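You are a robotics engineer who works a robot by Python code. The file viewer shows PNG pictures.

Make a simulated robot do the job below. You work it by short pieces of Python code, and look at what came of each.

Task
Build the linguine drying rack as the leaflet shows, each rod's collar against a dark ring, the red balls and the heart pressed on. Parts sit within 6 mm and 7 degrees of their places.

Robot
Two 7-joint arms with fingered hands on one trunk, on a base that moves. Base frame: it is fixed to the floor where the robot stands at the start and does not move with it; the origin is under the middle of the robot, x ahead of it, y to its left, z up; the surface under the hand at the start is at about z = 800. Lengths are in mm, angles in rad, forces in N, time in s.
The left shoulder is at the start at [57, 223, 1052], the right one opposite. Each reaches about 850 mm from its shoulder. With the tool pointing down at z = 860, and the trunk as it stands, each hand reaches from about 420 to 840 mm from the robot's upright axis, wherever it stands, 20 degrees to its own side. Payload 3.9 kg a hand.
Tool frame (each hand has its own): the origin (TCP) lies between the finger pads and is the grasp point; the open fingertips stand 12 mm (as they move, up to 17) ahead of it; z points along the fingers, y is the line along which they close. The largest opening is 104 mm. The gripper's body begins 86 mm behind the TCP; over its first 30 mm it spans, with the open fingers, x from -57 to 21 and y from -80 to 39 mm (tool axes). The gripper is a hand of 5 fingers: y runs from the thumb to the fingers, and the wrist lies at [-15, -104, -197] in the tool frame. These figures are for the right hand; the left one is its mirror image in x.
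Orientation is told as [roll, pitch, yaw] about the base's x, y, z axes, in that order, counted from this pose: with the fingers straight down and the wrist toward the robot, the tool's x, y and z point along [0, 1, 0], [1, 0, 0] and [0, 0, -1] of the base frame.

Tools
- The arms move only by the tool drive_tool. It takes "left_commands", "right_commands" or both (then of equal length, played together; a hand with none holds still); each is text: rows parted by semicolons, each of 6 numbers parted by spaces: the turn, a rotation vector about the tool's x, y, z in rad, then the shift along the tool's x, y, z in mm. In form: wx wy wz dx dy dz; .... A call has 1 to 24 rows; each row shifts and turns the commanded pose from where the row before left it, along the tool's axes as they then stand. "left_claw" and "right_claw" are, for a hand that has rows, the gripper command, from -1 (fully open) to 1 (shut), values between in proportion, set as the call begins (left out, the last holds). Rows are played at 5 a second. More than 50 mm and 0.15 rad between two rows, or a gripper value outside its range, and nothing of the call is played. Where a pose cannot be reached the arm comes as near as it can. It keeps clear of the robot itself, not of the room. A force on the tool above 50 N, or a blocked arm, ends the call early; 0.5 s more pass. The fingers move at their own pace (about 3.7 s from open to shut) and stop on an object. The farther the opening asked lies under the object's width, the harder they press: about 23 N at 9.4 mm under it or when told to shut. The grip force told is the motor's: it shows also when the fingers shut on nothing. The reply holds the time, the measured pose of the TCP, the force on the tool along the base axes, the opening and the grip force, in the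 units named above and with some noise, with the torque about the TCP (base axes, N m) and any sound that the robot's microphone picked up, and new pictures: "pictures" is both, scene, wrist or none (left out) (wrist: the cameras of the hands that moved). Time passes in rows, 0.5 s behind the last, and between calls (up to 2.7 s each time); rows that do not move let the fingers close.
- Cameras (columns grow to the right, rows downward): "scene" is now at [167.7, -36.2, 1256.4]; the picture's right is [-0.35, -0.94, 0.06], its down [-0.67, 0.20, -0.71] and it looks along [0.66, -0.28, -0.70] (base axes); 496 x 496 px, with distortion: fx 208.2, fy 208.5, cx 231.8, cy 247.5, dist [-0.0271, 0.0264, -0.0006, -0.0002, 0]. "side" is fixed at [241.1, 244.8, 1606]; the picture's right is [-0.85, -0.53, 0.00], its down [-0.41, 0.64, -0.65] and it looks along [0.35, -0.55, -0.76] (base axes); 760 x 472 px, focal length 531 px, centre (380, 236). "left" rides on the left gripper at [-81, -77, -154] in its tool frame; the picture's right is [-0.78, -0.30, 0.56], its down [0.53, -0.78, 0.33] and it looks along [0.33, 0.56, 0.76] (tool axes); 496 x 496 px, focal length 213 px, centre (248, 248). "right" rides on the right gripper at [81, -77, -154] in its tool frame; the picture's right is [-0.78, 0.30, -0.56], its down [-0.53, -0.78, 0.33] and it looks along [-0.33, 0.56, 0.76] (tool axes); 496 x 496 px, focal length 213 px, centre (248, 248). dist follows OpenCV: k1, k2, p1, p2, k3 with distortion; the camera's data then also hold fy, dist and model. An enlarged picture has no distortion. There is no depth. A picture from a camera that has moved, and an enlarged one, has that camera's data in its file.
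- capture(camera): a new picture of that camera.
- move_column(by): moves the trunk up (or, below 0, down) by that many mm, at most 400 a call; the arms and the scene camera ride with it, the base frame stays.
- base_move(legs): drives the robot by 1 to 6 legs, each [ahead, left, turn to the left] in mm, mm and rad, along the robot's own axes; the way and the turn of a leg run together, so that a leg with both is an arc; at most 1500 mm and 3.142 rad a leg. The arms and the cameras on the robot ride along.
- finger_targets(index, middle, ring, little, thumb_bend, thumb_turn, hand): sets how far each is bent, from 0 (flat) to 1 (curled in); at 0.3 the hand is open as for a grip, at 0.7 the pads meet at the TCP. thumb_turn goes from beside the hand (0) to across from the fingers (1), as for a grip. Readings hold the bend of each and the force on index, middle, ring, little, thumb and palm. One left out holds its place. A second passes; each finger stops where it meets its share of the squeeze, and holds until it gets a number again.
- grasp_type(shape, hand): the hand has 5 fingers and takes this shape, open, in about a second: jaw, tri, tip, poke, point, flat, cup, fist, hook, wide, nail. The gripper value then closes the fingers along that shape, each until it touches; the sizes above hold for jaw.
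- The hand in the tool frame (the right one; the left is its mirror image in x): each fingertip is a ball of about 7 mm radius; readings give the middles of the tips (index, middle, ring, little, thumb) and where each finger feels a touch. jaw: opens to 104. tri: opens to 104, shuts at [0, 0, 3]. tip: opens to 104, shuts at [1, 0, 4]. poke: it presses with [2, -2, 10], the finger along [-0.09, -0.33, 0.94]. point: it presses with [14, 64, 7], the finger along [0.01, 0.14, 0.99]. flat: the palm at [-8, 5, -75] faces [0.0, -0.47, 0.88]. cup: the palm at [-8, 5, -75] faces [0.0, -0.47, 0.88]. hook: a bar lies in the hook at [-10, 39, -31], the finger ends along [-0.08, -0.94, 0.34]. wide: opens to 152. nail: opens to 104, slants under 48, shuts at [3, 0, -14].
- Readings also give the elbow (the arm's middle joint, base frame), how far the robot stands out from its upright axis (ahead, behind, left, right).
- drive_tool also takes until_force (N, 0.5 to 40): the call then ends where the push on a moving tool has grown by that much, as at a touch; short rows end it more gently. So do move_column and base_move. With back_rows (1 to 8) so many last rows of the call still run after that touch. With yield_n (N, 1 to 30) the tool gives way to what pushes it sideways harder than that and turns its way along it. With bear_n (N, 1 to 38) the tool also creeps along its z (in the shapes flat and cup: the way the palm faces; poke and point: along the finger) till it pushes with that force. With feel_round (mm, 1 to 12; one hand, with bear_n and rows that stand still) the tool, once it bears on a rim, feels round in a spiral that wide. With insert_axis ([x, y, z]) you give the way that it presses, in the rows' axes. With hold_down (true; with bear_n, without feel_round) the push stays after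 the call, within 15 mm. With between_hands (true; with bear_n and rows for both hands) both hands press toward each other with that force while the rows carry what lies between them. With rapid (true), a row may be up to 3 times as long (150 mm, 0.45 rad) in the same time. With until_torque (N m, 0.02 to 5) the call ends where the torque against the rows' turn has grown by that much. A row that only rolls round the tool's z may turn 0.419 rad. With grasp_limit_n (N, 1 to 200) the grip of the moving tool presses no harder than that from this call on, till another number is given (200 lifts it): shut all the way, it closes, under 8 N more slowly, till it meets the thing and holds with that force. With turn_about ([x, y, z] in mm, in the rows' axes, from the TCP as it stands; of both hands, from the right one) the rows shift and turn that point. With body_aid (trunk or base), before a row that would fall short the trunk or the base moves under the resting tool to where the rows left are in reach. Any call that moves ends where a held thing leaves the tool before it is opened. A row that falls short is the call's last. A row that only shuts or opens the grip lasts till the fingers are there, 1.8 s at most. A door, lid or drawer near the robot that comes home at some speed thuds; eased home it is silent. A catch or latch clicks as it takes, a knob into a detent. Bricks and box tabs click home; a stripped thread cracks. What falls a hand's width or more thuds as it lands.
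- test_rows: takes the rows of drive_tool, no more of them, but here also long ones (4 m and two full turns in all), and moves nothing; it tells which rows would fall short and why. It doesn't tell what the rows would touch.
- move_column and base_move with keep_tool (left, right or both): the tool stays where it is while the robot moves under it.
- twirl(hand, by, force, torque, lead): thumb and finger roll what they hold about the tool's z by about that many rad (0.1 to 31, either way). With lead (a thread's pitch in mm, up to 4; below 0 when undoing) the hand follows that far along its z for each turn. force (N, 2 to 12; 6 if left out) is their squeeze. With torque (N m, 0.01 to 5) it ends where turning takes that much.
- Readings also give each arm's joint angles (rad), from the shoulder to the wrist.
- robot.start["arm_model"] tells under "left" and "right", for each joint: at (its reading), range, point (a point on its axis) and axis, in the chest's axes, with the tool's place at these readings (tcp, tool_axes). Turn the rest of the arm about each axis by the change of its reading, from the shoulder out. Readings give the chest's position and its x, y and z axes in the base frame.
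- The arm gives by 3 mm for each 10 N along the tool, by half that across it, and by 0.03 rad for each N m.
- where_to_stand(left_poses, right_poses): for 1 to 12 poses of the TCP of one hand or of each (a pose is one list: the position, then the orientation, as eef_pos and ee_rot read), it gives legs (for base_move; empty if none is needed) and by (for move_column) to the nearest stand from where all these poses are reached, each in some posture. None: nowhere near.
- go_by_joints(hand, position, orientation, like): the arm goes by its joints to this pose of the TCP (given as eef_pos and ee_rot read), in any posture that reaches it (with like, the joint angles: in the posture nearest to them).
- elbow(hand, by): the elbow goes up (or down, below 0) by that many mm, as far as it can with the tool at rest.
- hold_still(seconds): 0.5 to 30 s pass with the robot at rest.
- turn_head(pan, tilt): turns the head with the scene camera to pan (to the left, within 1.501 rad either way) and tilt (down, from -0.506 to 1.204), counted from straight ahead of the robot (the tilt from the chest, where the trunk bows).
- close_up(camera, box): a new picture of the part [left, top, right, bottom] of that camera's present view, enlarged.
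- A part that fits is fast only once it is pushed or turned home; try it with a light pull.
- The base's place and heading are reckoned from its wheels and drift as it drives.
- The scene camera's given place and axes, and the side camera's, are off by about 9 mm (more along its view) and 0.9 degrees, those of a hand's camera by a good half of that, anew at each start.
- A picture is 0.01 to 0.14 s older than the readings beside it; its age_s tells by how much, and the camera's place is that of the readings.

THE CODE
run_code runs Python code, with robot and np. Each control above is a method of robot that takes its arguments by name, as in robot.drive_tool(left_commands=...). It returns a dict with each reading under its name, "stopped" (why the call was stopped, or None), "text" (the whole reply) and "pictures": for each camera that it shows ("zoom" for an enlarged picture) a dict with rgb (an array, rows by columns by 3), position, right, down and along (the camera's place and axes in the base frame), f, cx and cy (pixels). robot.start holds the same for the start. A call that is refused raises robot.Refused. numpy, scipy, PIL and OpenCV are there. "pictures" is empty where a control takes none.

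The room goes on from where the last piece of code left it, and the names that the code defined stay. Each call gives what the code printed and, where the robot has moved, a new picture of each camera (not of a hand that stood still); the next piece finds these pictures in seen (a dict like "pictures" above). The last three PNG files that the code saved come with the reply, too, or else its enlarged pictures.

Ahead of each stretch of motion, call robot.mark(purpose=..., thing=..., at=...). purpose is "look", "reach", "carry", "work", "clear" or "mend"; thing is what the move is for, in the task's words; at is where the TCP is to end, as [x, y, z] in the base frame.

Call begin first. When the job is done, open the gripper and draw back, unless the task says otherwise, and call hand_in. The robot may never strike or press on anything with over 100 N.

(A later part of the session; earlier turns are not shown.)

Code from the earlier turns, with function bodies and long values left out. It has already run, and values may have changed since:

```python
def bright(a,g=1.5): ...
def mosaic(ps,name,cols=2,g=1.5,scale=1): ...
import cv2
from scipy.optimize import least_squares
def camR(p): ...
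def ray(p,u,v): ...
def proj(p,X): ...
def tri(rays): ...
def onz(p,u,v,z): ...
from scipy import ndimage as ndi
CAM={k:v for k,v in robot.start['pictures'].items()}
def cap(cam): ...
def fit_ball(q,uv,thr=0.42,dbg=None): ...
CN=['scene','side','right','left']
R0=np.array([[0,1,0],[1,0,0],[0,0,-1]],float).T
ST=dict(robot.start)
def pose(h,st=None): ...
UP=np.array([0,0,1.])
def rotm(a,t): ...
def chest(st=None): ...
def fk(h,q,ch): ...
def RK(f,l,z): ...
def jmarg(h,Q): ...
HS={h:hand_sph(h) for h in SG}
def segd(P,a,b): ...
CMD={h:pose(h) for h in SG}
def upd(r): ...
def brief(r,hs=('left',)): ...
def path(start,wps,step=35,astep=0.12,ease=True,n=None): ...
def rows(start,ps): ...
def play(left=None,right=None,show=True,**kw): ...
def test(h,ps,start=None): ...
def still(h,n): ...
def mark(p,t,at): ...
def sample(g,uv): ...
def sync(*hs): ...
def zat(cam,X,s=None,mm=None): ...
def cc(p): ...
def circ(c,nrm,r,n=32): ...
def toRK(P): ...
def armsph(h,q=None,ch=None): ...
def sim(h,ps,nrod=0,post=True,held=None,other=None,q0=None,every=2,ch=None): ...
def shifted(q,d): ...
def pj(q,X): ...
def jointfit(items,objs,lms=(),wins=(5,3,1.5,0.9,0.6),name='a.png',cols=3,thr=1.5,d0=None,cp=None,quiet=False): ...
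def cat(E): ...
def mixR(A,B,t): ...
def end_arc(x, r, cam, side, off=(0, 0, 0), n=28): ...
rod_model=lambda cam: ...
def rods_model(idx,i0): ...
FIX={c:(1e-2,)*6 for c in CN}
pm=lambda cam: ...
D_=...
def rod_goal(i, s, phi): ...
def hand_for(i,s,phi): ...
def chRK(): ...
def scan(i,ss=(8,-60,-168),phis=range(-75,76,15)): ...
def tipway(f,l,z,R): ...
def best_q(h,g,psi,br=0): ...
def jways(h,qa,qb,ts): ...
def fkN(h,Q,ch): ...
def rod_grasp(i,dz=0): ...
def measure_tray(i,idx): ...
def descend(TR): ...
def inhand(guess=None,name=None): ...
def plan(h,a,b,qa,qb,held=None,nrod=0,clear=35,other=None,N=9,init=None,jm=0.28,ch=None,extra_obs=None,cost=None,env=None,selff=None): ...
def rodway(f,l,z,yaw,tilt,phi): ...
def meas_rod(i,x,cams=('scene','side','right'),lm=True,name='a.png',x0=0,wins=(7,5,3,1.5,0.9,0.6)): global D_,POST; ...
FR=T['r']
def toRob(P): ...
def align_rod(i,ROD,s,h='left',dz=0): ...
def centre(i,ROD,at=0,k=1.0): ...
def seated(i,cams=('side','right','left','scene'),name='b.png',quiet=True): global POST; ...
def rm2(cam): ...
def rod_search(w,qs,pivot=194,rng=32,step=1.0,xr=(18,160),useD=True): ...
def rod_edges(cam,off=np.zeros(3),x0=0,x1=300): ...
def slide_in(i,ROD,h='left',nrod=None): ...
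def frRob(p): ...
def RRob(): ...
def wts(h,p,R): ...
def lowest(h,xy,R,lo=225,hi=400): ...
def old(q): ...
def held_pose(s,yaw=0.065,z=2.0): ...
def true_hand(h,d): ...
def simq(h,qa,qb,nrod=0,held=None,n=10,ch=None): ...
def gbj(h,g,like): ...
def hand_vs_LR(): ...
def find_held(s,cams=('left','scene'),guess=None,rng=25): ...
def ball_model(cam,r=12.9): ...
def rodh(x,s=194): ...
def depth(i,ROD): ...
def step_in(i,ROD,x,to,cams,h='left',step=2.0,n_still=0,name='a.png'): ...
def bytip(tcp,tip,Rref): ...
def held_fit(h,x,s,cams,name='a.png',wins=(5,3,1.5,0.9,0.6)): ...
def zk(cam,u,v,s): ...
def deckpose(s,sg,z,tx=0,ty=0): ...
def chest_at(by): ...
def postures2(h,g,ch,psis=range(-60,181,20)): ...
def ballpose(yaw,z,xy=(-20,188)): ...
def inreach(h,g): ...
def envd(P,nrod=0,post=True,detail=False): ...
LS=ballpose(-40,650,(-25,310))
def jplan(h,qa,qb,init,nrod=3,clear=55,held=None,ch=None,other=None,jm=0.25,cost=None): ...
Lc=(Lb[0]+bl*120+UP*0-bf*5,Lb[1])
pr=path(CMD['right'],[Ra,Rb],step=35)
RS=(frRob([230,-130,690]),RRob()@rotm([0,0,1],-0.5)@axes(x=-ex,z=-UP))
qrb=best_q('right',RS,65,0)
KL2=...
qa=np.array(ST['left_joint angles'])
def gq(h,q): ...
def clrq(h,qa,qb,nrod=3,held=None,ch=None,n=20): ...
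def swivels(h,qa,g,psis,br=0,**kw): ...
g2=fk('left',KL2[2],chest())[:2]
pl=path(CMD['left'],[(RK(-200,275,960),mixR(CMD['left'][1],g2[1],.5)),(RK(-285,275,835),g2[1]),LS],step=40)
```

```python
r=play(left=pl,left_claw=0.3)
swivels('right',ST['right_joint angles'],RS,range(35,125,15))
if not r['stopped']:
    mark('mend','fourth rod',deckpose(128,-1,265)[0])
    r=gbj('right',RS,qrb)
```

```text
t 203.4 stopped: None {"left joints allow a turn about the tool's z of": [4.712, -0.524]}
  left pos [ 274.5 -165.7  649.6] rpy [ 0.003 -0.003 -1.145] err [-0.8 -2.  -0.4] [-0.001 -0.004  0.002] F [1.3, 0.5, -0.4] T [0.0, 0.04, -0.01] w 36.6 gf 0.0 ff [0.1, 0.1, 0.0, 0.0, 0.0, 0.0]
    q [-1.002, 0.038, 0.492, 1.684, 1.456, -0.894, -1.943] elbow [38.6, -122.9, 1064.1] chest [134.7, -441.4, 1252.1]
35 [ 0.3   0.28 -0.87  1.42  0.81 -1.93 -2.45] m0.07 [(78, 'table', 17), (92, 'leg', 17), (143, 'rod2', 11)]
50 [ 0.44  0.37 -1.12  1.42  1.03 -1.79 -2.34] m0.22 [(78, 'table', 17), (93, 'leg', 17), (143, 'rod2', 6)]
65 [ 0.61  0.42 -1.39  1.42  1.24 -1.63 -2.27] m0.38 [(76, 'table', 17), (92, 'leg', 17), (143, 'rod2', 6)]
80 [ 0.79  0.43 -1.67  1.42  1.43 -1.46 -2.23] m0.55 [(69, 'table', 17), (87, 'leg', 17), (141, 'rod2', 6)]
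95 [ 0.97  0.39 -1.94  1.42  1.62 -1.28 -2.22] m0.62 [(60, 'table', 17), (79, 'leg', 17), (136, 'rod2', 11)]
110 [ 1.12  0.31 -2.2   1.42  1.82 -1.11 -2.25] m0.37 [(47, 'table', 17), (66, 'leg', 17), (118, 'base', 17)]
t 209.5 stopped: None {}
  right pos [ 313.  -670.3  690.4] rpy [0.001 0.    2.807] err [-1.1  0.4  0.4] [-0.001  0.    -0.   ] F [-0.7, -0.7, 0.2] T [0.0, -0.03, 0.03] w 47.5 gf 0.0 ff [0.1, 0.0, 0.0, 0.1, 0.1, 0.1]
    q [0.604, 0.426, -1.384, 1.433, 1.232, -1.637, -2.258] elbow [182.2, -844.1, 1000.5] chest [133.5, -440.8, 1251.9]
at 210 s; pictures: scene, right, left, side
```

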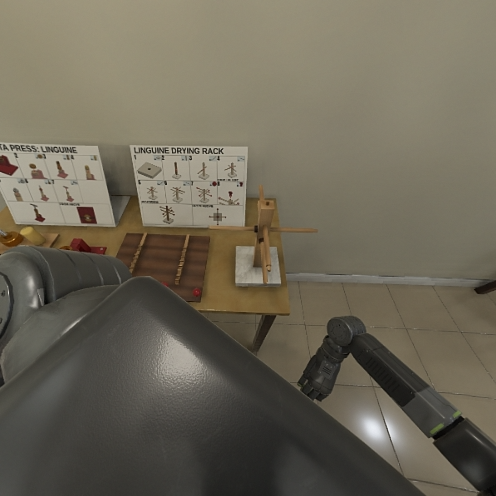

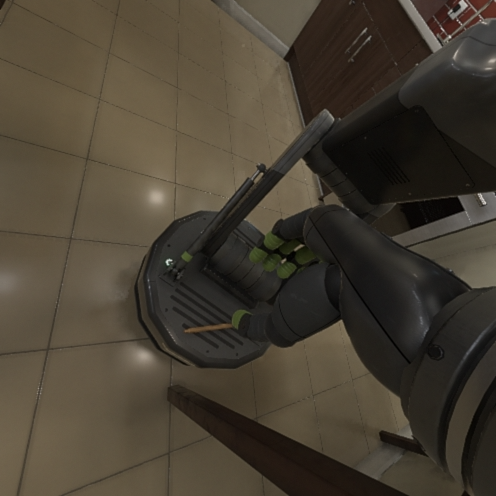

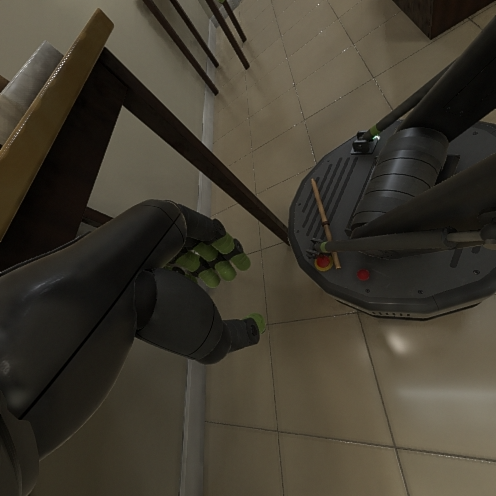

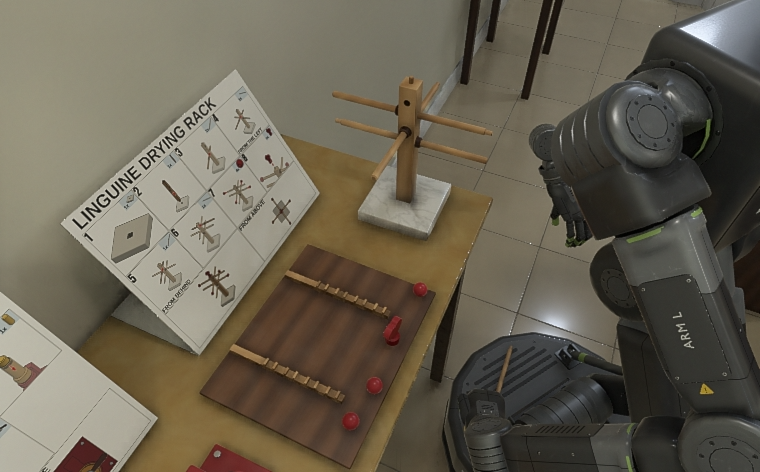

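```python
for c in CN: cap(c)
qr=cc(CAM['right'])
for uv in ((288,60),(302,122),(322,195),(172,392)): X=onz(qr,*uv,0); print(uv,toRob(X).round(),toRK(X).round())
DR=(frRob([209,-52,257]),FR[1]); DB=frRob([-20,187,264])
its=[(zat(c,DR[0]+DR[1][:,0]*s,mm=mm),{'rod':rod_model,**({'ball':ball_model} if c=='left' else {})}) for c,s,mm in (('left',90,220),('left',260,220),('right',70,180),('side',70,180))]
T,D=jointfit(its,{'rod':DR+((8,8,8,.1,15,30),),'ball':(DB,np.eye(3),(8,8,8,.1,.1,.1))},d0={'side':D_['side']},wins=(8,6,4,3,1.5,.9),cols=2)
DR=T['rod']; DB=T['ball'][0]; print(toRob(DR[0]),toRob(DR[0]+DR[1][:,0]*172),toRob(DR[0]+DR[1][:,0]*300),toRob(DB))
mosaic([zat('left',DB,mm=120),zat('left',DB+UP*80,mm=400)],'b.png',g=1.9)
```

```text
(288, 60) [-2713.  -556.     0.] [-2989.  1158.     0.]
(302, 122) [-1901.   -45.    -0.] [-2031.  1112.    -0.]
(322, 195) [-1247.   422.     0.] [-1228.  1122.     0.]
(172, 392) [335.  88.   0.] [-121.  -56.    0.]
rod [-3.67 -2.    1.34 -0.    4.61 -3.97] sd [1.78 1.49 1.99 0.1  3.25 1.24]
ball [-0.14 -2.25 -5.63 -0.   -0.    0.  ] sd [1.44 1.78 3.29 0.1  0.1  0.1 ]
{'left': [-1.6, -3.1, -0.2, 3.9, -1.0, 2.0], 'right': [-0.6, -0.1, 0.7, -1.7, -5.9, 6.8], 'side': [0.1, 0.8, -0.8, 0.5, -0.2, 0.3]}
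[209.451 -56.112 255.529] [109.792  83.911 262.285] [ 35.627 188.114 267.313] [-19.149 184.907 258.372]
at 210 s; pictures: a.png, b.png
```

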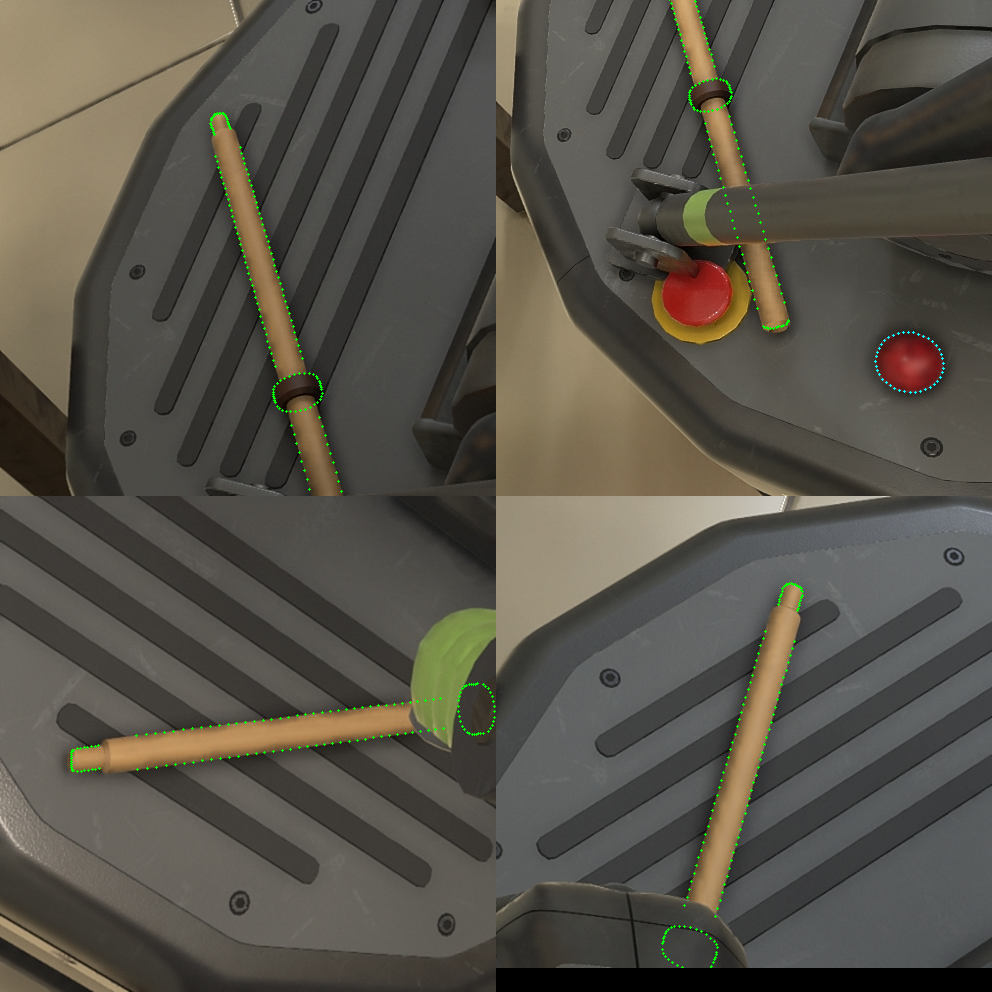

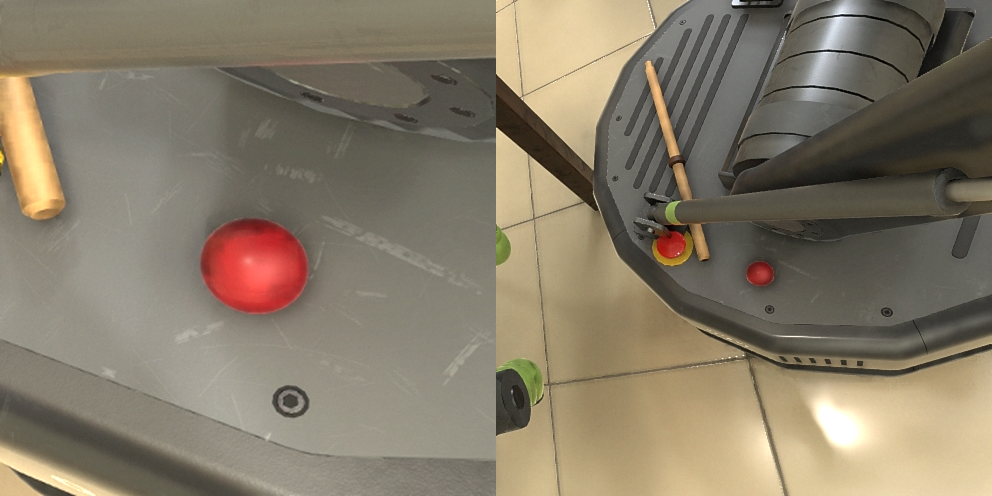

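```python
def col(by,**kw):
    r=upd(robot.move_column(by=by,**kw)); sync('left','right'); brief(r,('left','right')); c=chest()
    print('chest rob',toRob(c[0]),'bow',np.arcsin(-c[1][2,0]).round(3),'stands out',r['stands out'],r['trunk travel left (down, up)'])
    for h in ('left','right'): print(h,toRob(pose(h)[0]),clrq(h,ST[h+'_joint angles'],ST[h+'_joint angles'],n=2))
    return r
r=col(-220)
```

```text
t 212.9 stopped: None {}
  left pos [ 276.3 -165.5  431.4] rpy [-0.004 -0.004 -1.141] err [0. 0. 0.] [0. 0. 0.] F [-0.1, -0.1, -0.1] T [0.0, 0.02, 0.04] w 36.6 gf 0.0 ff [0.0, 0.0, 0.1, 0.0, 0.0, 0.0]
    q [-0.934, 0.051, 0.483, 1.665, 1.644, -0.874, -2.115] elbow [73.6, -134.1, 866.2] chest [190.2, -467.8, 1025.6]
  right pos [ 312.1 -671.9  471.5] rpy [-0.001  0.002  2.803] err [0. 0. 0.] [0. 0. 0.] F [-0.2, -0.4, 0.3] T [0.03, 0.02, 0.01] w 47.5 gf 0.1 ff [0.0, 0.0, 0.0, 0.1, 0.1, 0.0]
    q [0.665, 0.501, -1.307, 1.672, 1.129, -1.689, -2.136] elbow [185.1, -873.3, 750.8] chest [190.2, -467.8, 1025.6]
chest rob [  30.311   -0.936 1025.6  ] bow 0.213 stands out [393.0, 435.0, 439.0, 435.0] [-146.0, 246.0]
left [-23.341 308.774 431.4  ] [(100, 'table', 21), (191, 'heart', 0), (192, 'tray', 21)]
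right [ 228.721 -131.893  471.5  ] [(84, 'table', 21), (91, 'leg', 21), (192, 'base', 21)]
at 213 s; pictures: scene, right, left, side
```

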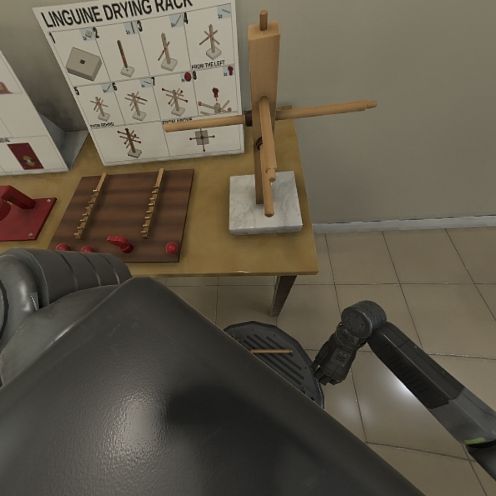

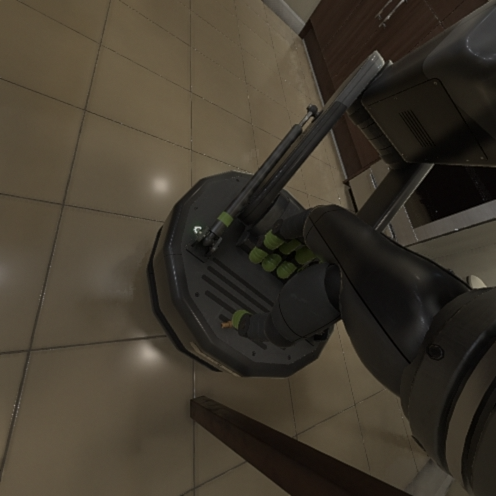

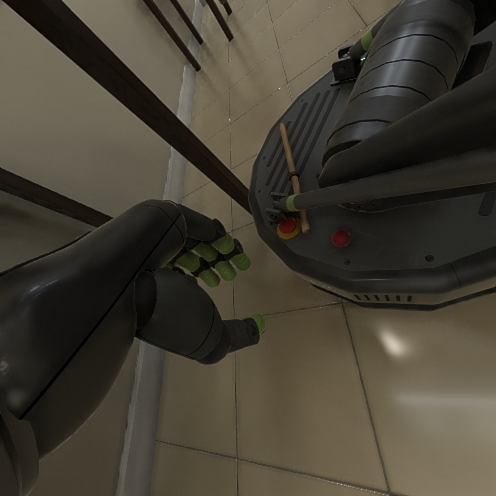

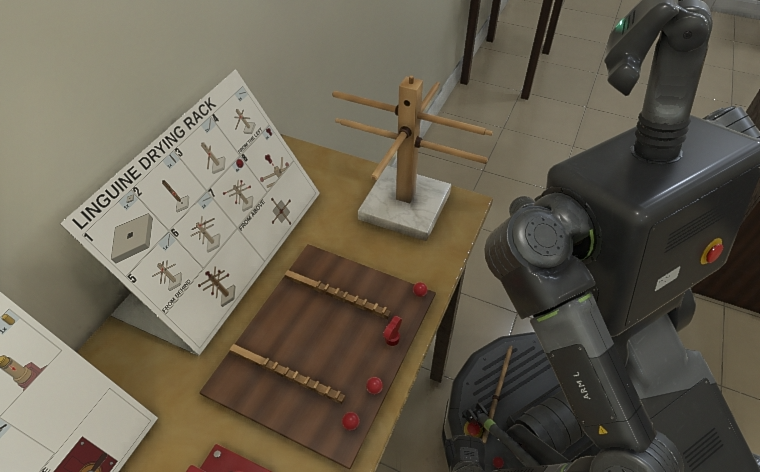

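```python
for c in CN: cap(c)
qA=zat('left',DB+UP*40,mm=330); qB=zk('side',500,440,100); qC=zat('left',DB,mm=70)
mosaic([qA,qC,qB],'a.png',g=2.0,cols=2,scale=1.2)
print(toRob(cc(qA)['position']))
```

```text
[-129.1    293.317  573.178]
at 213 s; pictures: a.png
```

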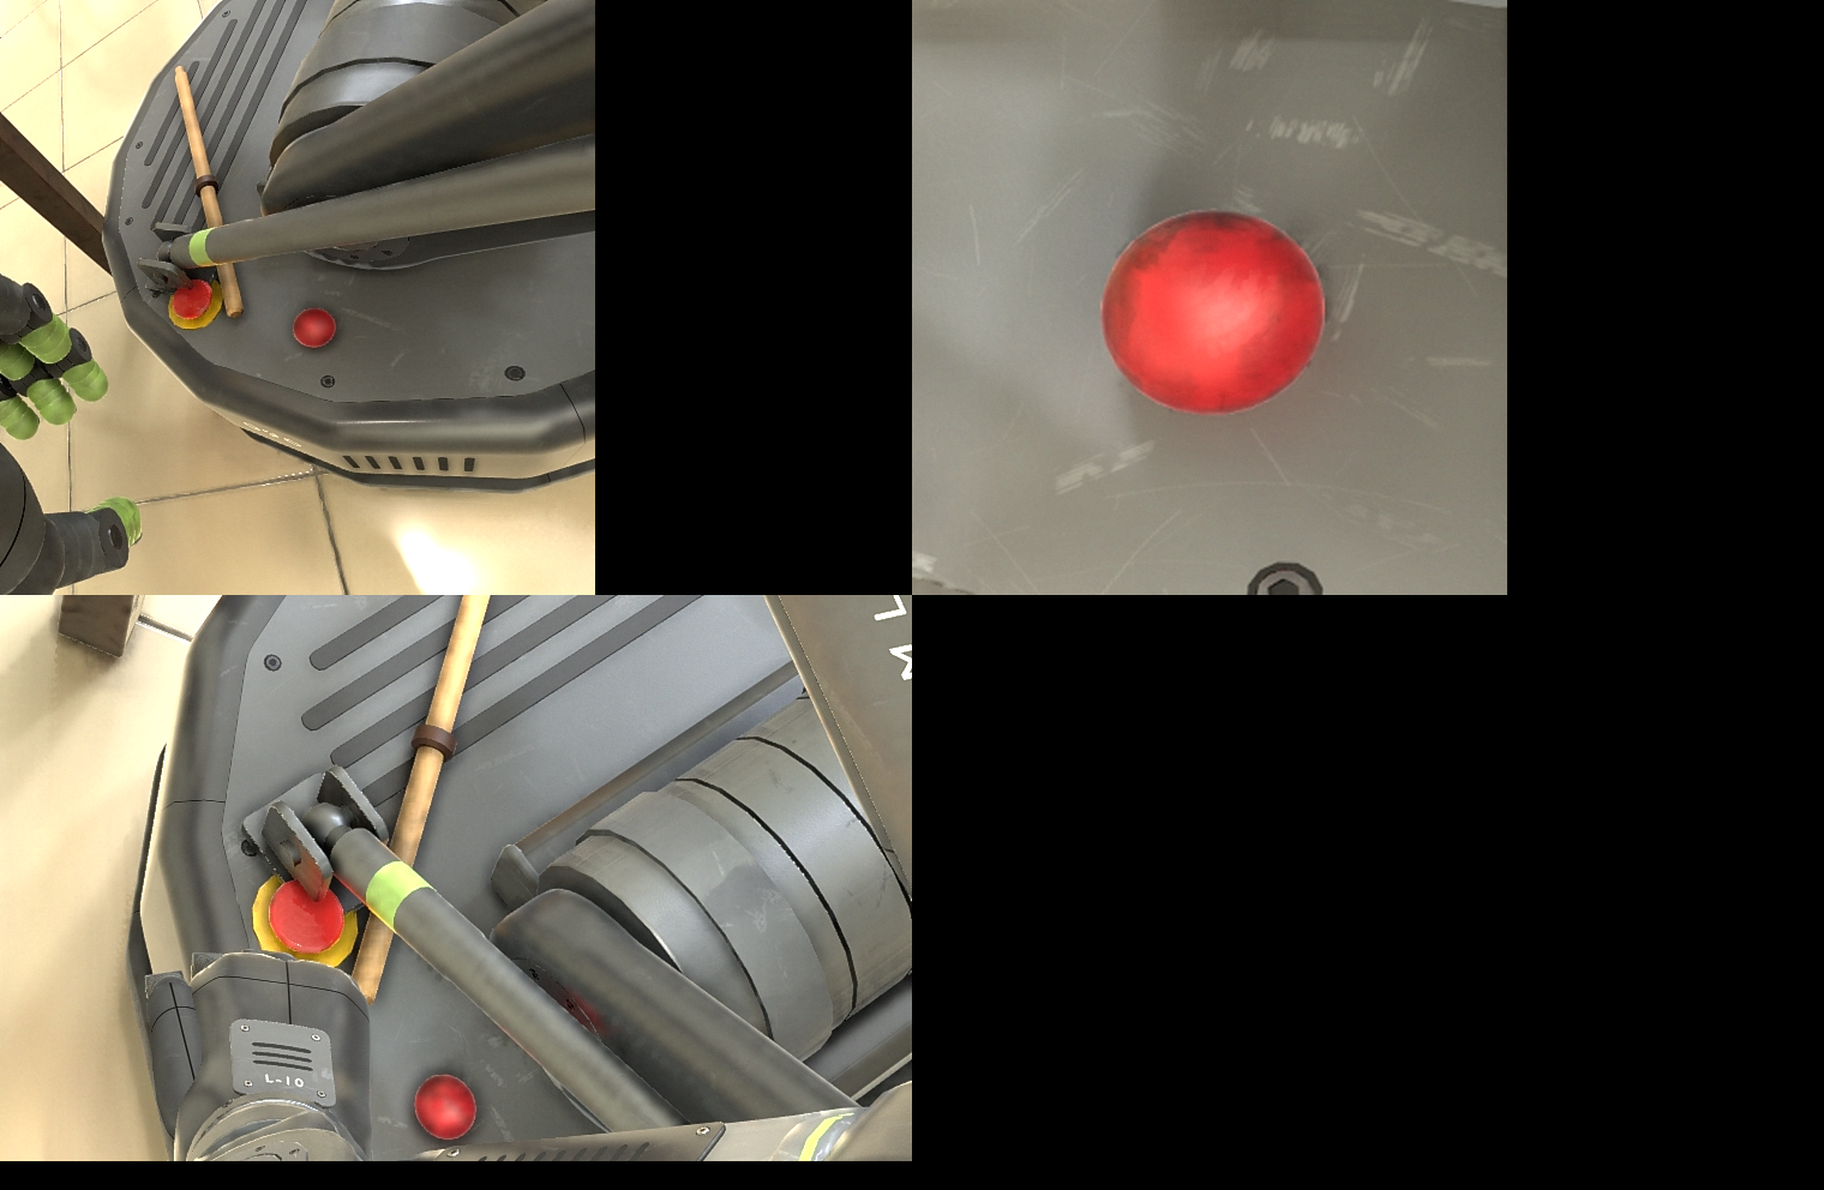

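```python
A_=lambda u,v:ray(cc(qA),u/1.2,v/1.2); B_=lambda u,v:ray(shifted(cc(qB),D_['side']),u/1.2,(v-595)/1.2)
for n,a_,b_ in (('joint',(169,251),(327,822)),('green',(200,247),(398,895)),('estop',(191,296),(306,915)),('ball',(314.5,328),(445.5,1107)),('collar',(207,185),(434,741)),('screw',(128,220),(272,662))):
    X,e=tri([A_(*a_),B_(*b_)]); print(n,toRob(X),e)
o,d1=B_(398,895); _,d2=B_(650,1125); nrm=np.cross(d1,d2)
SP=[]
for uv in ((200,247),(400,209),(590,174)):
    a_,d=A_(*uv); X=a_+d*((o-a_)@nrm)/(d@nrm); print(toRob(X)); SP.append(toRob(X))
a_,d=A_(400,183); _,d2=A_(400,235); print('dia',np.linalg.norm(d-d2)*np.linalg.norm(frRob(SP[1])-a_))
print(ST['left_fingertips'])
```

```text
joint [103.879 155.381 274.805] [1.494 1.494]
green [ 53.267 163.951 310.163] [2.569 2.569]
estop [ 79.44  182.655 255.857] [0.787 0.787]
ball [-17.899 182.59  250.277] [1.918 1.918]
collar [114.493  78.153 250.831] [0.968 0.968]
screw [187.065 117.736 247.201] [1.319 1.319]
[ 71.973 153.7   283.103]
[-67.737 153.022 350.172]
[-127.448  152.068  377.28 ]
dia 23.30485506787832
[[-6.0, 25.2, 4.1], [10.8, 24.5, 4.3], [27.6, 25.9, -0.2], [42.6, 28.4, -12.0], [0.1, -26.0, 2.8]]
at 213 s; pictures: none, as the robot has not moved
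```

```python
def hand_caps(h,w):
    o=w/2+7; k=(w-10)*0.3; C=[]
    for x0,x1,dz in ((-12,-6,0),(9,11,0),(28,27.5,-4),(47,42.6,-16)):
        pts=np.array([[x0,16,-85],[x0*.6+x1*.4,38+k*.8,-46+dz*.5],[x0*.25+x1*.75,30+k*1.3,-17+dz*.8],[x1,o,4+dz]]); rr=[12,10,9,7]
        for i in range(3): C+=[np.r_[pts[i]+(pts[i+1]-pts[i])*t,rr[i]+(rr[i+1]-rr[i])*t] for t in np.linspace(0,1,5)]
    pts=np.array([[0,-40,-90],[0,-42-k*.6,-48],[0,-30-k*1.3,-17],[0,-o,3]]); rr=[20,14,10,7.5]
    for i in range(3): C+=[np.r_[pts[i]+(pts[i+1]-pts[i])*t,rr[i]+(rr[i+1]-rr[i])*t] for t in np.linspace(0,1,5)]
    C=np.r_[np.array(C),HS['left'][10:]]; return C*[1 if h=='left' else -1,1,1,1]
HC=hand_caps('left',36)
def ballgrasp(B,yaw,ty,tx=0,bt=(2,-0.5,4.2)):
    R=RRob()@rotm([0,0,1],np.radians(yaw))@R0@rotm([0,1,0],ty)@rotm([1,0,0],tx); return B-R@np.array(bt),R
B0=frRob([-20,187,263])
for yaw in (20,10,0,-10,-20,-30,-45):
    o=[]
    for ty,tx in ((0,0),(-0.27,0),(-0.27,-0.08),(-0.4,0)):
        g=ballgrasp(B0,yaw,ty,tx); P=toRob(g[0]+HC[:,:3]@g[1].T)
        ds=segd(P,np.array([104,156,275.]),np.array([-300,156,465.]))-13-HC[:,3]; dp=P[:,1]-HC[:,3]-140
        o.append('strut %d(%d) hand-plane %d cam-plane %d low %.1f'%(ds.min(),ds.argmin(),dp[:-2].min(),dp[-2:].min(),(P[:,2]-HC[:,3]).min()))
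    print(yaw,' | '.join(o))
im=bright(CAM['left']['rgb'],1.6).copy(); q=cc(CAM['left']); p,R=pose('left')
for s_ in HC[:-2]:
    X=p+R@s_[:3]; uv=proj(q,X); cv2.circle(im,(int(uv[0]),int(uv[1])),int(s_[3]*q['f']/np.linalg.norm(X-q['position'])),(0,255,255),1)
mosaic([im],'a.png',cols=1,g=1,scale=1.6)
```

```text
20 strut -16(60) hand-plane -30 cam-plane -89 low 256.2 | strut 5(61) hand-plane 19 cam-plane -44 low 253.2 | strut 0(80) hand-plane 12 cam-plane -50 low 255.2 | strut 16(61) hand-plane 29 cam-plane -21 low 249.9
10 strut -10(60) hand-plane -12 cam-plane -79 low 256.2 | strut 13(61) hand-plane 33 cam-plane -32 low 253.2 | strut 12(60) hand-plane 32 cam-plane -36 low 255.2 | strut 21(7) hand-plane 33 cam-plane -8 low 249.9
0 strut -3(60) hand-plane 6 cam-plane -66 low 256.2 | strut 9(6) hand-plane 32 cam-plane -18 low 253.2 | strut 10(6) hand-plane 32 cam-plane -20 low 255.2 | strut 14(7) hand-plane 32 cam-plane 5 low 249.9
-10 strut -11(4) hand-plane 17 cam-plane -50 low 256.2 | strut 1(6) hand-plane 27 cam-plane -3 low 253.2 | strut 3(6) hand-plane 28 cam-plane -3 low 255.2 | strut 7(6) hand-plane 28 cam-plane 20 low 249.9
-20 strut -17(4) hand-plane 10 cam-plane -32 low 256.2 | strut -5(4) hand-plane 20 cam-plane 11 low 253.2 | strut -3(6) hand-plane 22 cam-plane 14 low 255.2 | strut 0(6) hand-plane 23 cam-plane 34 low 249.9
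-30 strut -21(3) hand-plane 4 cam-plane -13 low 256.2 | strut -12(4) hand-plane 14 cam-plane 27 low 253.2 | strut -9(4) hand-plane 16 cam-plane 32 low 255.2 | strut -6(4) hand-plane 17 cam-plane 48 low 249.9
-45 strut -19(2) hand-plane -2 cam-plane 17 low 256.2 | strut -19(4) hand-plane 6 cam-plane 51 low 253.2 | strut -18(4) hand-plane 8 cam-plane 58 low 255.2 | strut -17(4) hand-plane 8 cam-plane 68 low 249.9
at 213 s; pictures: a.png
```

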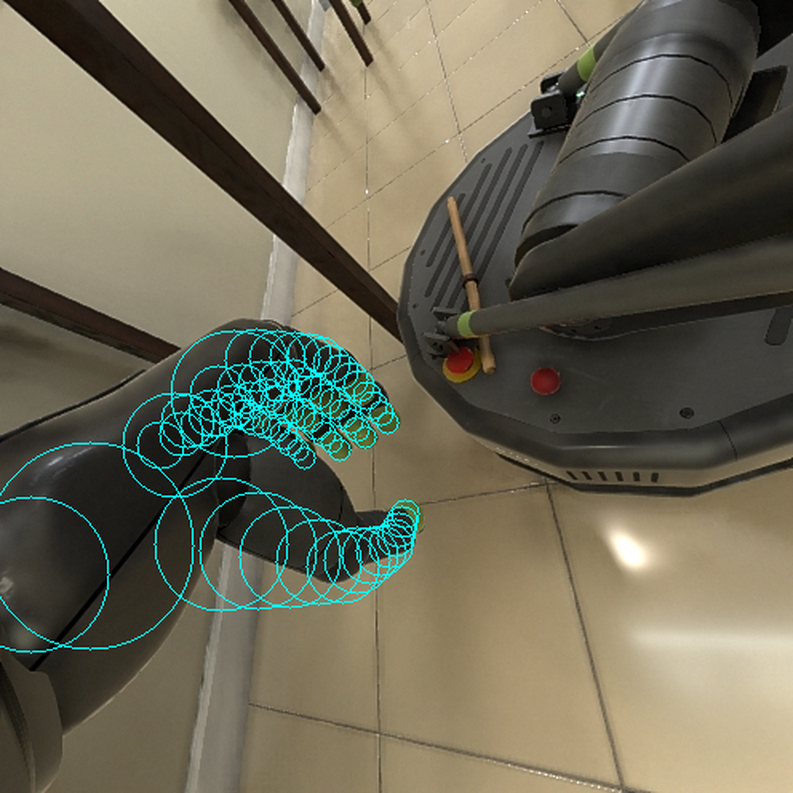

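```python
RB=12.9
def ball_mono(cam,X,mm=60,name=None):
    q=zat(cam,X,mm=mm); Q=cc(q); ax,ang,c,w,sd=fit_ball(q,proj(Q,X)); d=camR(Q)@ax; Y=Q['position']+d*RB/np.sin(ang)
    T,_=jointfit([(q,{'b':lambda c_:ball_model(c_,RB)})],{'b':(Y,np.eye(3),(5,5,5,.1,.1,.1))},cp=FIX,wins=(1.0,0.7,0.5),name=name,quiet=True)
    return T['b'][0],Y,Q['position']
cap('left'); Y1,Y0,o=ball_mono('left',B0,name='a.png'); print(toRob(Y1),toRob(Y0)); RAYS=[(o,(Y1-o)/np.linalg.norm(Y1-o))]
B0=o+(Y1-o)*(263-o[2])/(Y1[2]-o[2]); print(toRob(B0))
G=ballgrasp(B0,-10,-0.3,-0.06); Gp=(G[0]-G[1][:,2]*45+RRob()[:,1]*14,G[1]); print(toRob(G[0]))
sync('left'); pl=path(CMD['left'],[(Gp[0]+RRob()[:,1]*45+UP*40,mixR(CMD['left'][1],G[1],.85)),Gp],step=28,astep=.1); sim('left',pl,nrod=3); test('left',pl)
for dz in (4,2,1,0,-1): print(dz,end=' '); test('left',[Gp,(G[0]+UP*dz,G[1])])
```

```text
[-11.728 178.415 230.058] [-11.702 178.328 230.69 ]
[-22.996 189.446 263.   ]
[-22.868 188.75  267.625]
0 [-289.  329.  425.] [-0.91  0.04  0.49  1.63  1.65 -0.88 -2.1 ] m0.24  [(54, 'self', 1), (104, 'table', 21), (189, 'heart', 0)]
2 [-295.  319.  398.] [-0.82  0.01  0.51  1.49  1.71 -0.9  -2.05] m0.33  [(43, 'self', 1), (131, 'table', 21), (184, 'heart', 0)]
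4 [-308.  301.  367.] [-0.73 -0.03  0.52  1.32  1.78 -0.91 -2.03] m0.37  [(29, 'self', 1), (165, 'table', 0), (179, 'heart', 0)]
6 [-329.  271.  327.] [-0.61 -0.09  0.54  1.11  1.82 -0.91 -2.11] m0.32  [(14, 'self', 1), (155, 'table', 0), (173, 'heart', 0)]
8 [-341.  254.  311.] [-0.56 -0.11  0.55  1.02  1.84 -0.91 -2.17] m0.29  [(3, 'self', 2), (151, 'table', 0), (170, 'tray', 0)]
every row is in reach
4 every row is in reach
2 every row is in reach
1 every row is in reach
0 left hand would fall short: row 2 (row 2: the arm would meet the robot's body; short by 3.0 mm and 0.0 rad; no clear posture reaches the last pose from here; it does with the base -71.0 mm ahead and -71.0 to the left and the trunk moved by -150.0; with body_aid the robot looks for a place from which the rows are in reach)
-1 left hand would fall short: row 2 (row 2: the arm would meet the robot's body; short by 4.0 mm and 0.0 rad; no clear posture reaches the last pose from here; it does with the base -71.0 mm ahead and -71.0 to the left and the trunk moved by -150.0; with body_aid the robot looks for a place from which the rows are in reach)
at 213 s; pictures: scene, side, a.png
```

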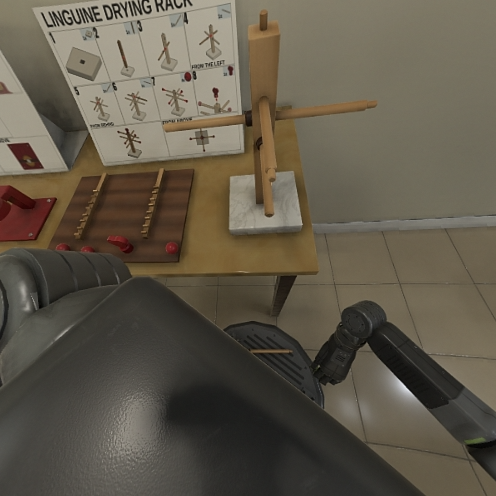

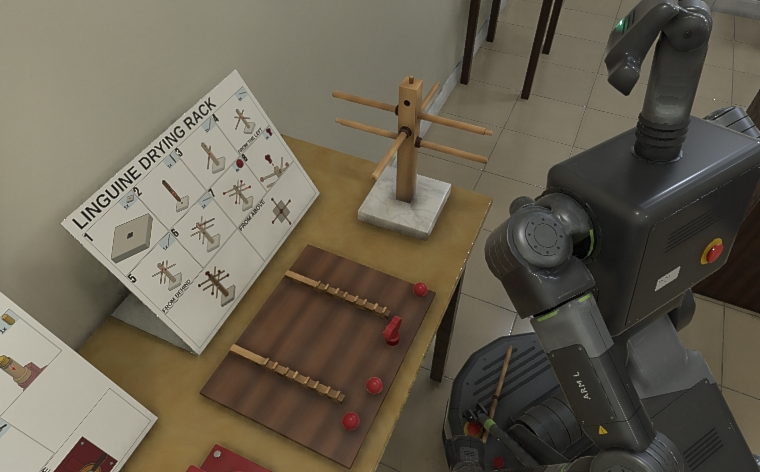

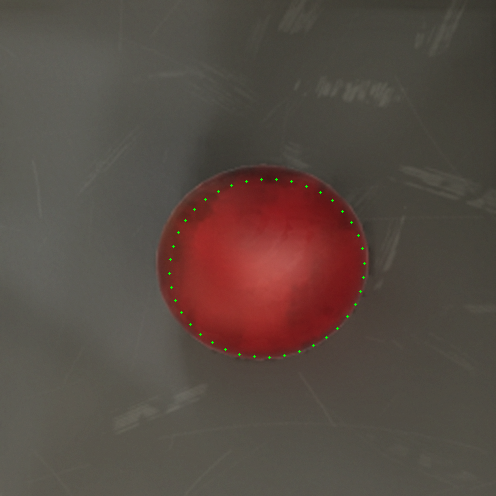

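```python
def ball_mono(cam,X,mm=55,name=None,d=None):
    q=zat(cam,X,mm=mm); Q=cc(q) if d is None else shifted(cc(q),d); im=ndi.gaussian_filter(np.asarray(q['rgb']).astype(float),(1.2,1.2,0))
    ch_=(im[...,0]-im[...,1]-1.2*np.maximum(im[...,1]-im[...,2],0))/(im.sum(2)/3+15); o=Q['position']; Y=np.array(X,float); L=np.log(im+12)
    for it,wmm in enumerate((7,4,2,1.0,0.7)):
        P,_=circ(np.zeros(3),(o-Y)/np.linalg.norm(o-Y),1,90); s=np.arange(-wmm,wmm,0.06); U=pj(Q,Y+P[:,None]*(RB+s)[None,:,None])
        if it<3:
            v=sample(ch_,U); k=(np.cumsum(np.clip(v-0.13,-0.1,0.1),axis=1)).argmax(1); st=np.ones(len(k))
        else:
            gr=ndi.gaussian_filter1d(np.sqrt(sum(np.gradient(sample(L[...,c],U),axis=1)**2 for c in range(3))),1.5,axis=1); k=gr.argmax(1); st=gr.max(1)
        ok=(k>0)&(k<len(s)-1); E=(Y+P*(RB+s[k])[:,None])[ok]; Dd=E-o; Dd/=np.linalg.norm(Dd,axis=1)[:,None]
        f=lambda y:np.linalg.norm(np.cross(y-o,Dd),axis=1)-RB
        Y=least_squares(lambda y:np.r_[f(y),(y-X)/60],Y,loss='cauchy',f_scale=max(0.08,wmm/10)).x
    e=f(Y); good=np.abs(e)<0.2
    if name:
        I=bright(q['rgb'],1.4).copy()
        for a in pj(Q,Y+ball_model(o-Y,RB)[0]): cv2.circle(I,(int(a[0]),int(a[1])),1,(0,255,0),-1)
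        BIM.append(I); mosaic(BIM[-4:],name,cols=min(4,len(BIM)),g=1)
    return Y,o,int(good.sum())
BIM=[]; Y1,o,n=ball_mono('left',B0,name='a.png'); print(toRob(Y1),n); RAYS=[(o,(Y1-o)/np.linalg.norm(Y1-o))]
mark('mend','red ball',G[0])
r=play(left=pl)
cap('left'); Y1,o,n=ball_mono('left',B0,name='a.png'); print(toRob(Y1),n); RAYS.append((o,(Y1-o)/np.linalg.norm(Y1-o))); X,e=tri(RAYS); print(toRob(X),e)
p,R=pose('left'); print('in hand',(Y1-p)@R)
```

```text
[-18.487 185.342 252.62 ] 89
t 215.1 stopped: None {"left joints allow a turn about the tool's z of": [5.76, -0.349]}
  left pos [ 235.2 -247.3  310. ] rpy [-0.295 -0.055 -0.605] err [-1.1  1.6 -0.5] [ 0.006 -0.001  0.001] F [0.3, 0.4, 0.1] T [-0.01, -0.02, 0.0] w 36.6 gf 0.1 ff [0.0, 0.0, 0.1, 0.0, 0.1, 0.0]
    q [-0.602, -0.014, 0.351, 1.014, 2.075, -0.805, -2.232] elbow [121.3, -184.6, 782.2] chest [190.3, -468.3, 1025.9]
[-18.41  187.859 255.297] 87
[-21.218 188.16  261.26 ] [0.245 0.245]
in hand [-10.758   7.914  60.984]
at 215 s; pictures: scene, left, side, a.png
```

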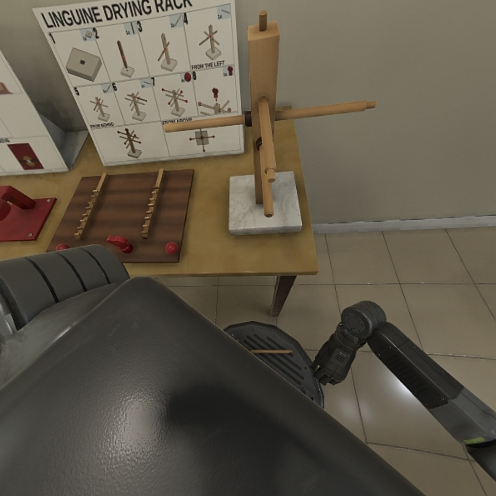

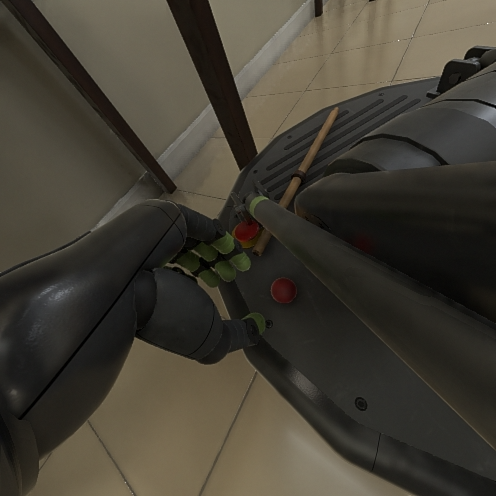

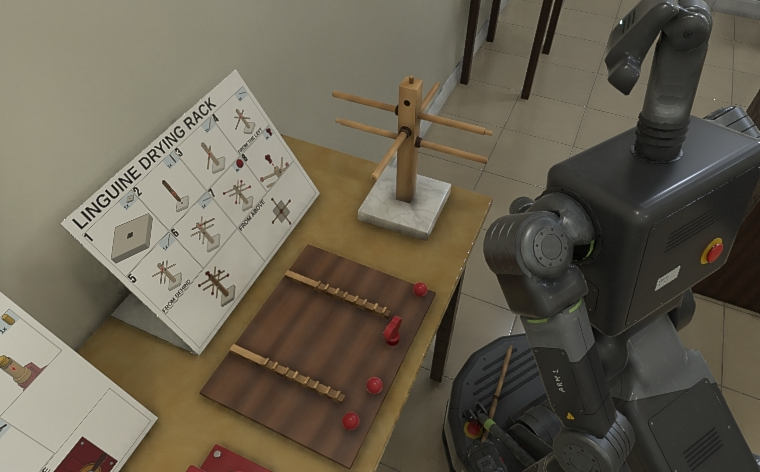

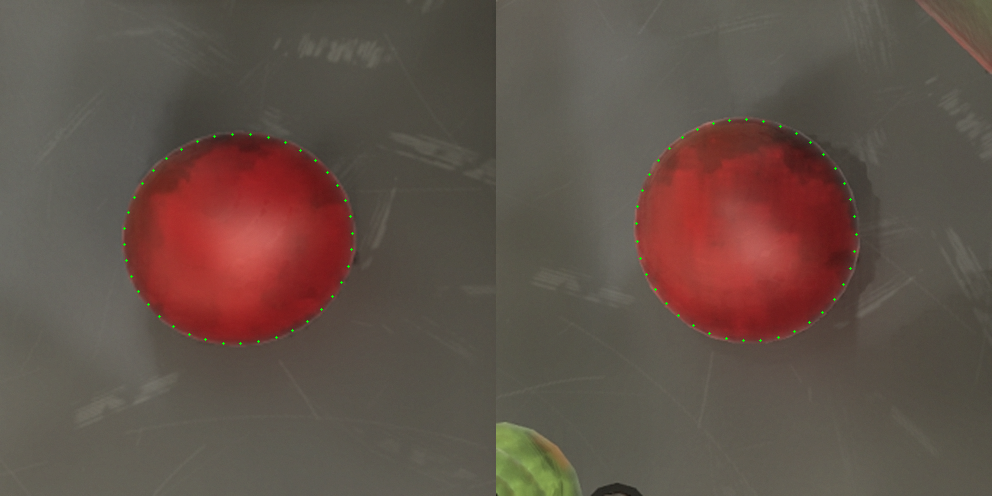

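```python
B0=X.copy(); qN=cc(CAM['left'])
def plane(r1,r2): n=np.cross(r1[1],r2[1]); return r1[0],n/np.linalg.norm(n)
o,nrm=plane(ray(qN,257,206),ray(qN,470,392))
for uv in ((200,247),(400,209),(590,174)):
    a_,d=A_(*uv); print('strut',toRob(a_+d*((o-a_)@nrm)/(d@nrm)))
o,nrm=plane(ray(qN,345,172),ray(qN,490,172))
for uv in ((330,122),(440,60),(545,2)):
    a_,d=A_(*uv); print('shank top',toRob(a_+d*((o-a_)@nrm)/(d@nrm)))
print(toRob(qN['position']))
def okrows(h,ps): return 'every row is in reach' in robot.test_rows(**{h+'_commands':rows(CMD[h],ps)})['text']
for yaw,ty,tx in ((-10,-0.3,-0.06),(-10,-0.24,-0.06),(-12,-0.2,-0.05),(-10,-0.24,-0.1),(-12,-0.15,-0.04)):
    G=ballgrasp(B0,yaw,ty,tx); dz=next(d for d in np.arange(-1,5,0.5) if okrows('left',[(G[0]+UP*d,G[1])]))
    P=toRob(G[0]+UP*dz+HC[:,:3]@G[1].T); ds=segd(P,np.array([104,156,275.]),np.array([-300,156,465.]))-13-HC[:,3]
    print(yaw,ty,tx,'dz',dz,'ball in hand',(B0-G[0]-UP*dz)@G[1],'strut',ds.min().round(1),'cam',P[-2].round())
mosaic([zat('left',B0+UP*30,mm=200)],'a.png',cols=1,g=1.8,scale=1.5)
```

```text
strut [ 53.917 166.237 309.15 ]
strut [-76.126 172.203 380.661]
strut [-127.707  174.227  408.012]
shank top [-26.923 118.196 367.711]
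shank top [-67.076  95.435 376.034]
shank top [-97.714  81.966 384.908]
[-107.968  196.18   464.788]
-10 -0.3 -0.06 dz 1.0 ball in hand [ 2.296 -0.557  5.154] strut 5.6 cam [-118.  170.  441.]
-10 -0.24 -0.06 dz -0.5 ball in hand [ 1.881 -0.471  3.715] strut 3.2 cam [-120.  160.  438.]
-12 -0.2 -0.05 dz -1.0 ball in hand [ 1.801 -0.451  3.221] strut -0.5 cam [-121.  156.  436.]
-10 -0.24 -0.1 dz 0.5 ball in hand [ 2.119 -0.548  4.683] strut 3.5 cam [-126.  160.  435.]
-12 -0.15 -0.04 dz -1.0 ball in hand [ 1.851 -0.46   3.212] strut -3.3 cam [-121.  147.  434.]
at 215 s; pictures: scene, side, a.png
```

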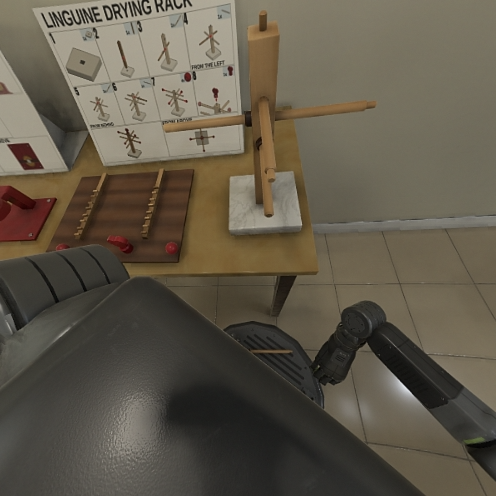

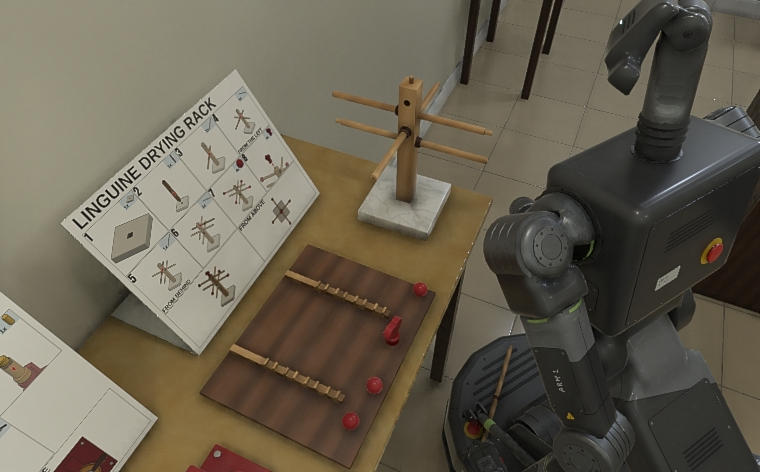

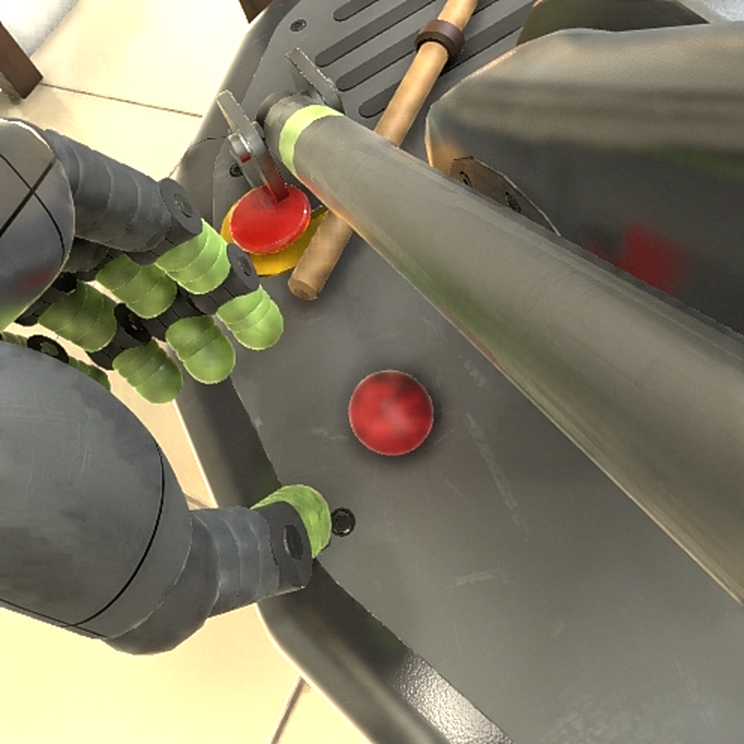

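```python
qZ=cc(zat('left',B0+UP*30,mm=200)); Z_=lambda u,v:ray(qZ,u/1.5,v/1.5)
RR=[A_(215,225),A_(590,138),A_(215,264),A_(590,210),B_(432,886),B_(680,1120),B_(396,932),B_(612,1128),Z_(345,117),Z_(744,337),Z_(300,178),Z_(744,603)]
def rs(v):
    a=frRob([100,v[0],v[1]]); d=frRob([-120,v[2],v[3]])-a
    return [abs((o-a)@np.cross(u,d))/np.linalg.norm(np.cross(u,d))-v[4] for o,u in RR]
s=least_squares(rs,[156,277,156,380,12]); print(s.x,s.fun); STR=(np.array([100,s.x[0],s.x[1]]),np.array([100,s.x[0],s.x[1]])+2*np.array([-220,s.x[2]-s.x[0],s.x[3]-s.x[1]]),s.x[4])
for yaw,ty,tx in ((-10,-0.3,-0.06),(-10,-0.26,-0.04),(-5,-0.28,-0.04),(0,-0.3,-0.04),(-5,-0.3,0),(-10,-0.35,-0.04)):
    G=ballgrasp(B0,yaw,ty,tx); dz=next(d for d in np.arange(-1,6,0.5) if okrows('left',[(G[0]+UP*d,G[1])]))
    P=toRob(G[0]+UP*dz+HC[:,:3]@G[1].T); ds=segd(P,*STR[:2])-STR[2]-HC[:,3]
    print(yaw,ty,tx,'dz',dz,'ball in hand',(B0-G[0]-UP*dz)@G[1],'strut',ds[:-2].min().round(1),ds[:-2].argmin(),'cam',ds[-2].round(),P[-2].round())
```

```text
[159.988 278.78  158.923 383.071  11.893] [ 0.451 -0.688  1.68  -0.512  3.087 -0.033 -1.662 -3.296 -1.769 -1.095  2.21   1.627]
-10 -0.3 -0.06 dz 1.0 ball in hand [ 2.296 -0.557  5.154] strut 3.6 6 cam 16.0 [-118.  170.  441.]
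-10 -0.26 -0.04 dz 0.5 ball in hand [ 2.129 -0.519  4.683] strut 1.4 4 cam 15.0 [-116.  163.  441.]
-5 -0.28 -0.04 dz 1.0 ball in hand [ 2.276 -0.538  5.16 ] strut 5.9 6 cam 18.0 [-113.  158.  442.]
0 -0.3 -0.04 dz 1.5 ball in hand [ 2.443 -0.557  5.632] strut 10.3 6 cam 20.0 [-110.  154.  444.]
-5 -0.3 0 dz 2.5 ball in hand [ 2.739 -0.5    6.588] strut 6.0 6 cam 26.0 [-106.  162.  448.]
-10 -0.35 -0.04 dz 3.0 ball in hand [ 3.029 -0.613  7.016] strut 5.1 6 cam 25.0 [-113.  179.  447.]
at 215 s; pictures: scene, side, 2577_zoom.png
```

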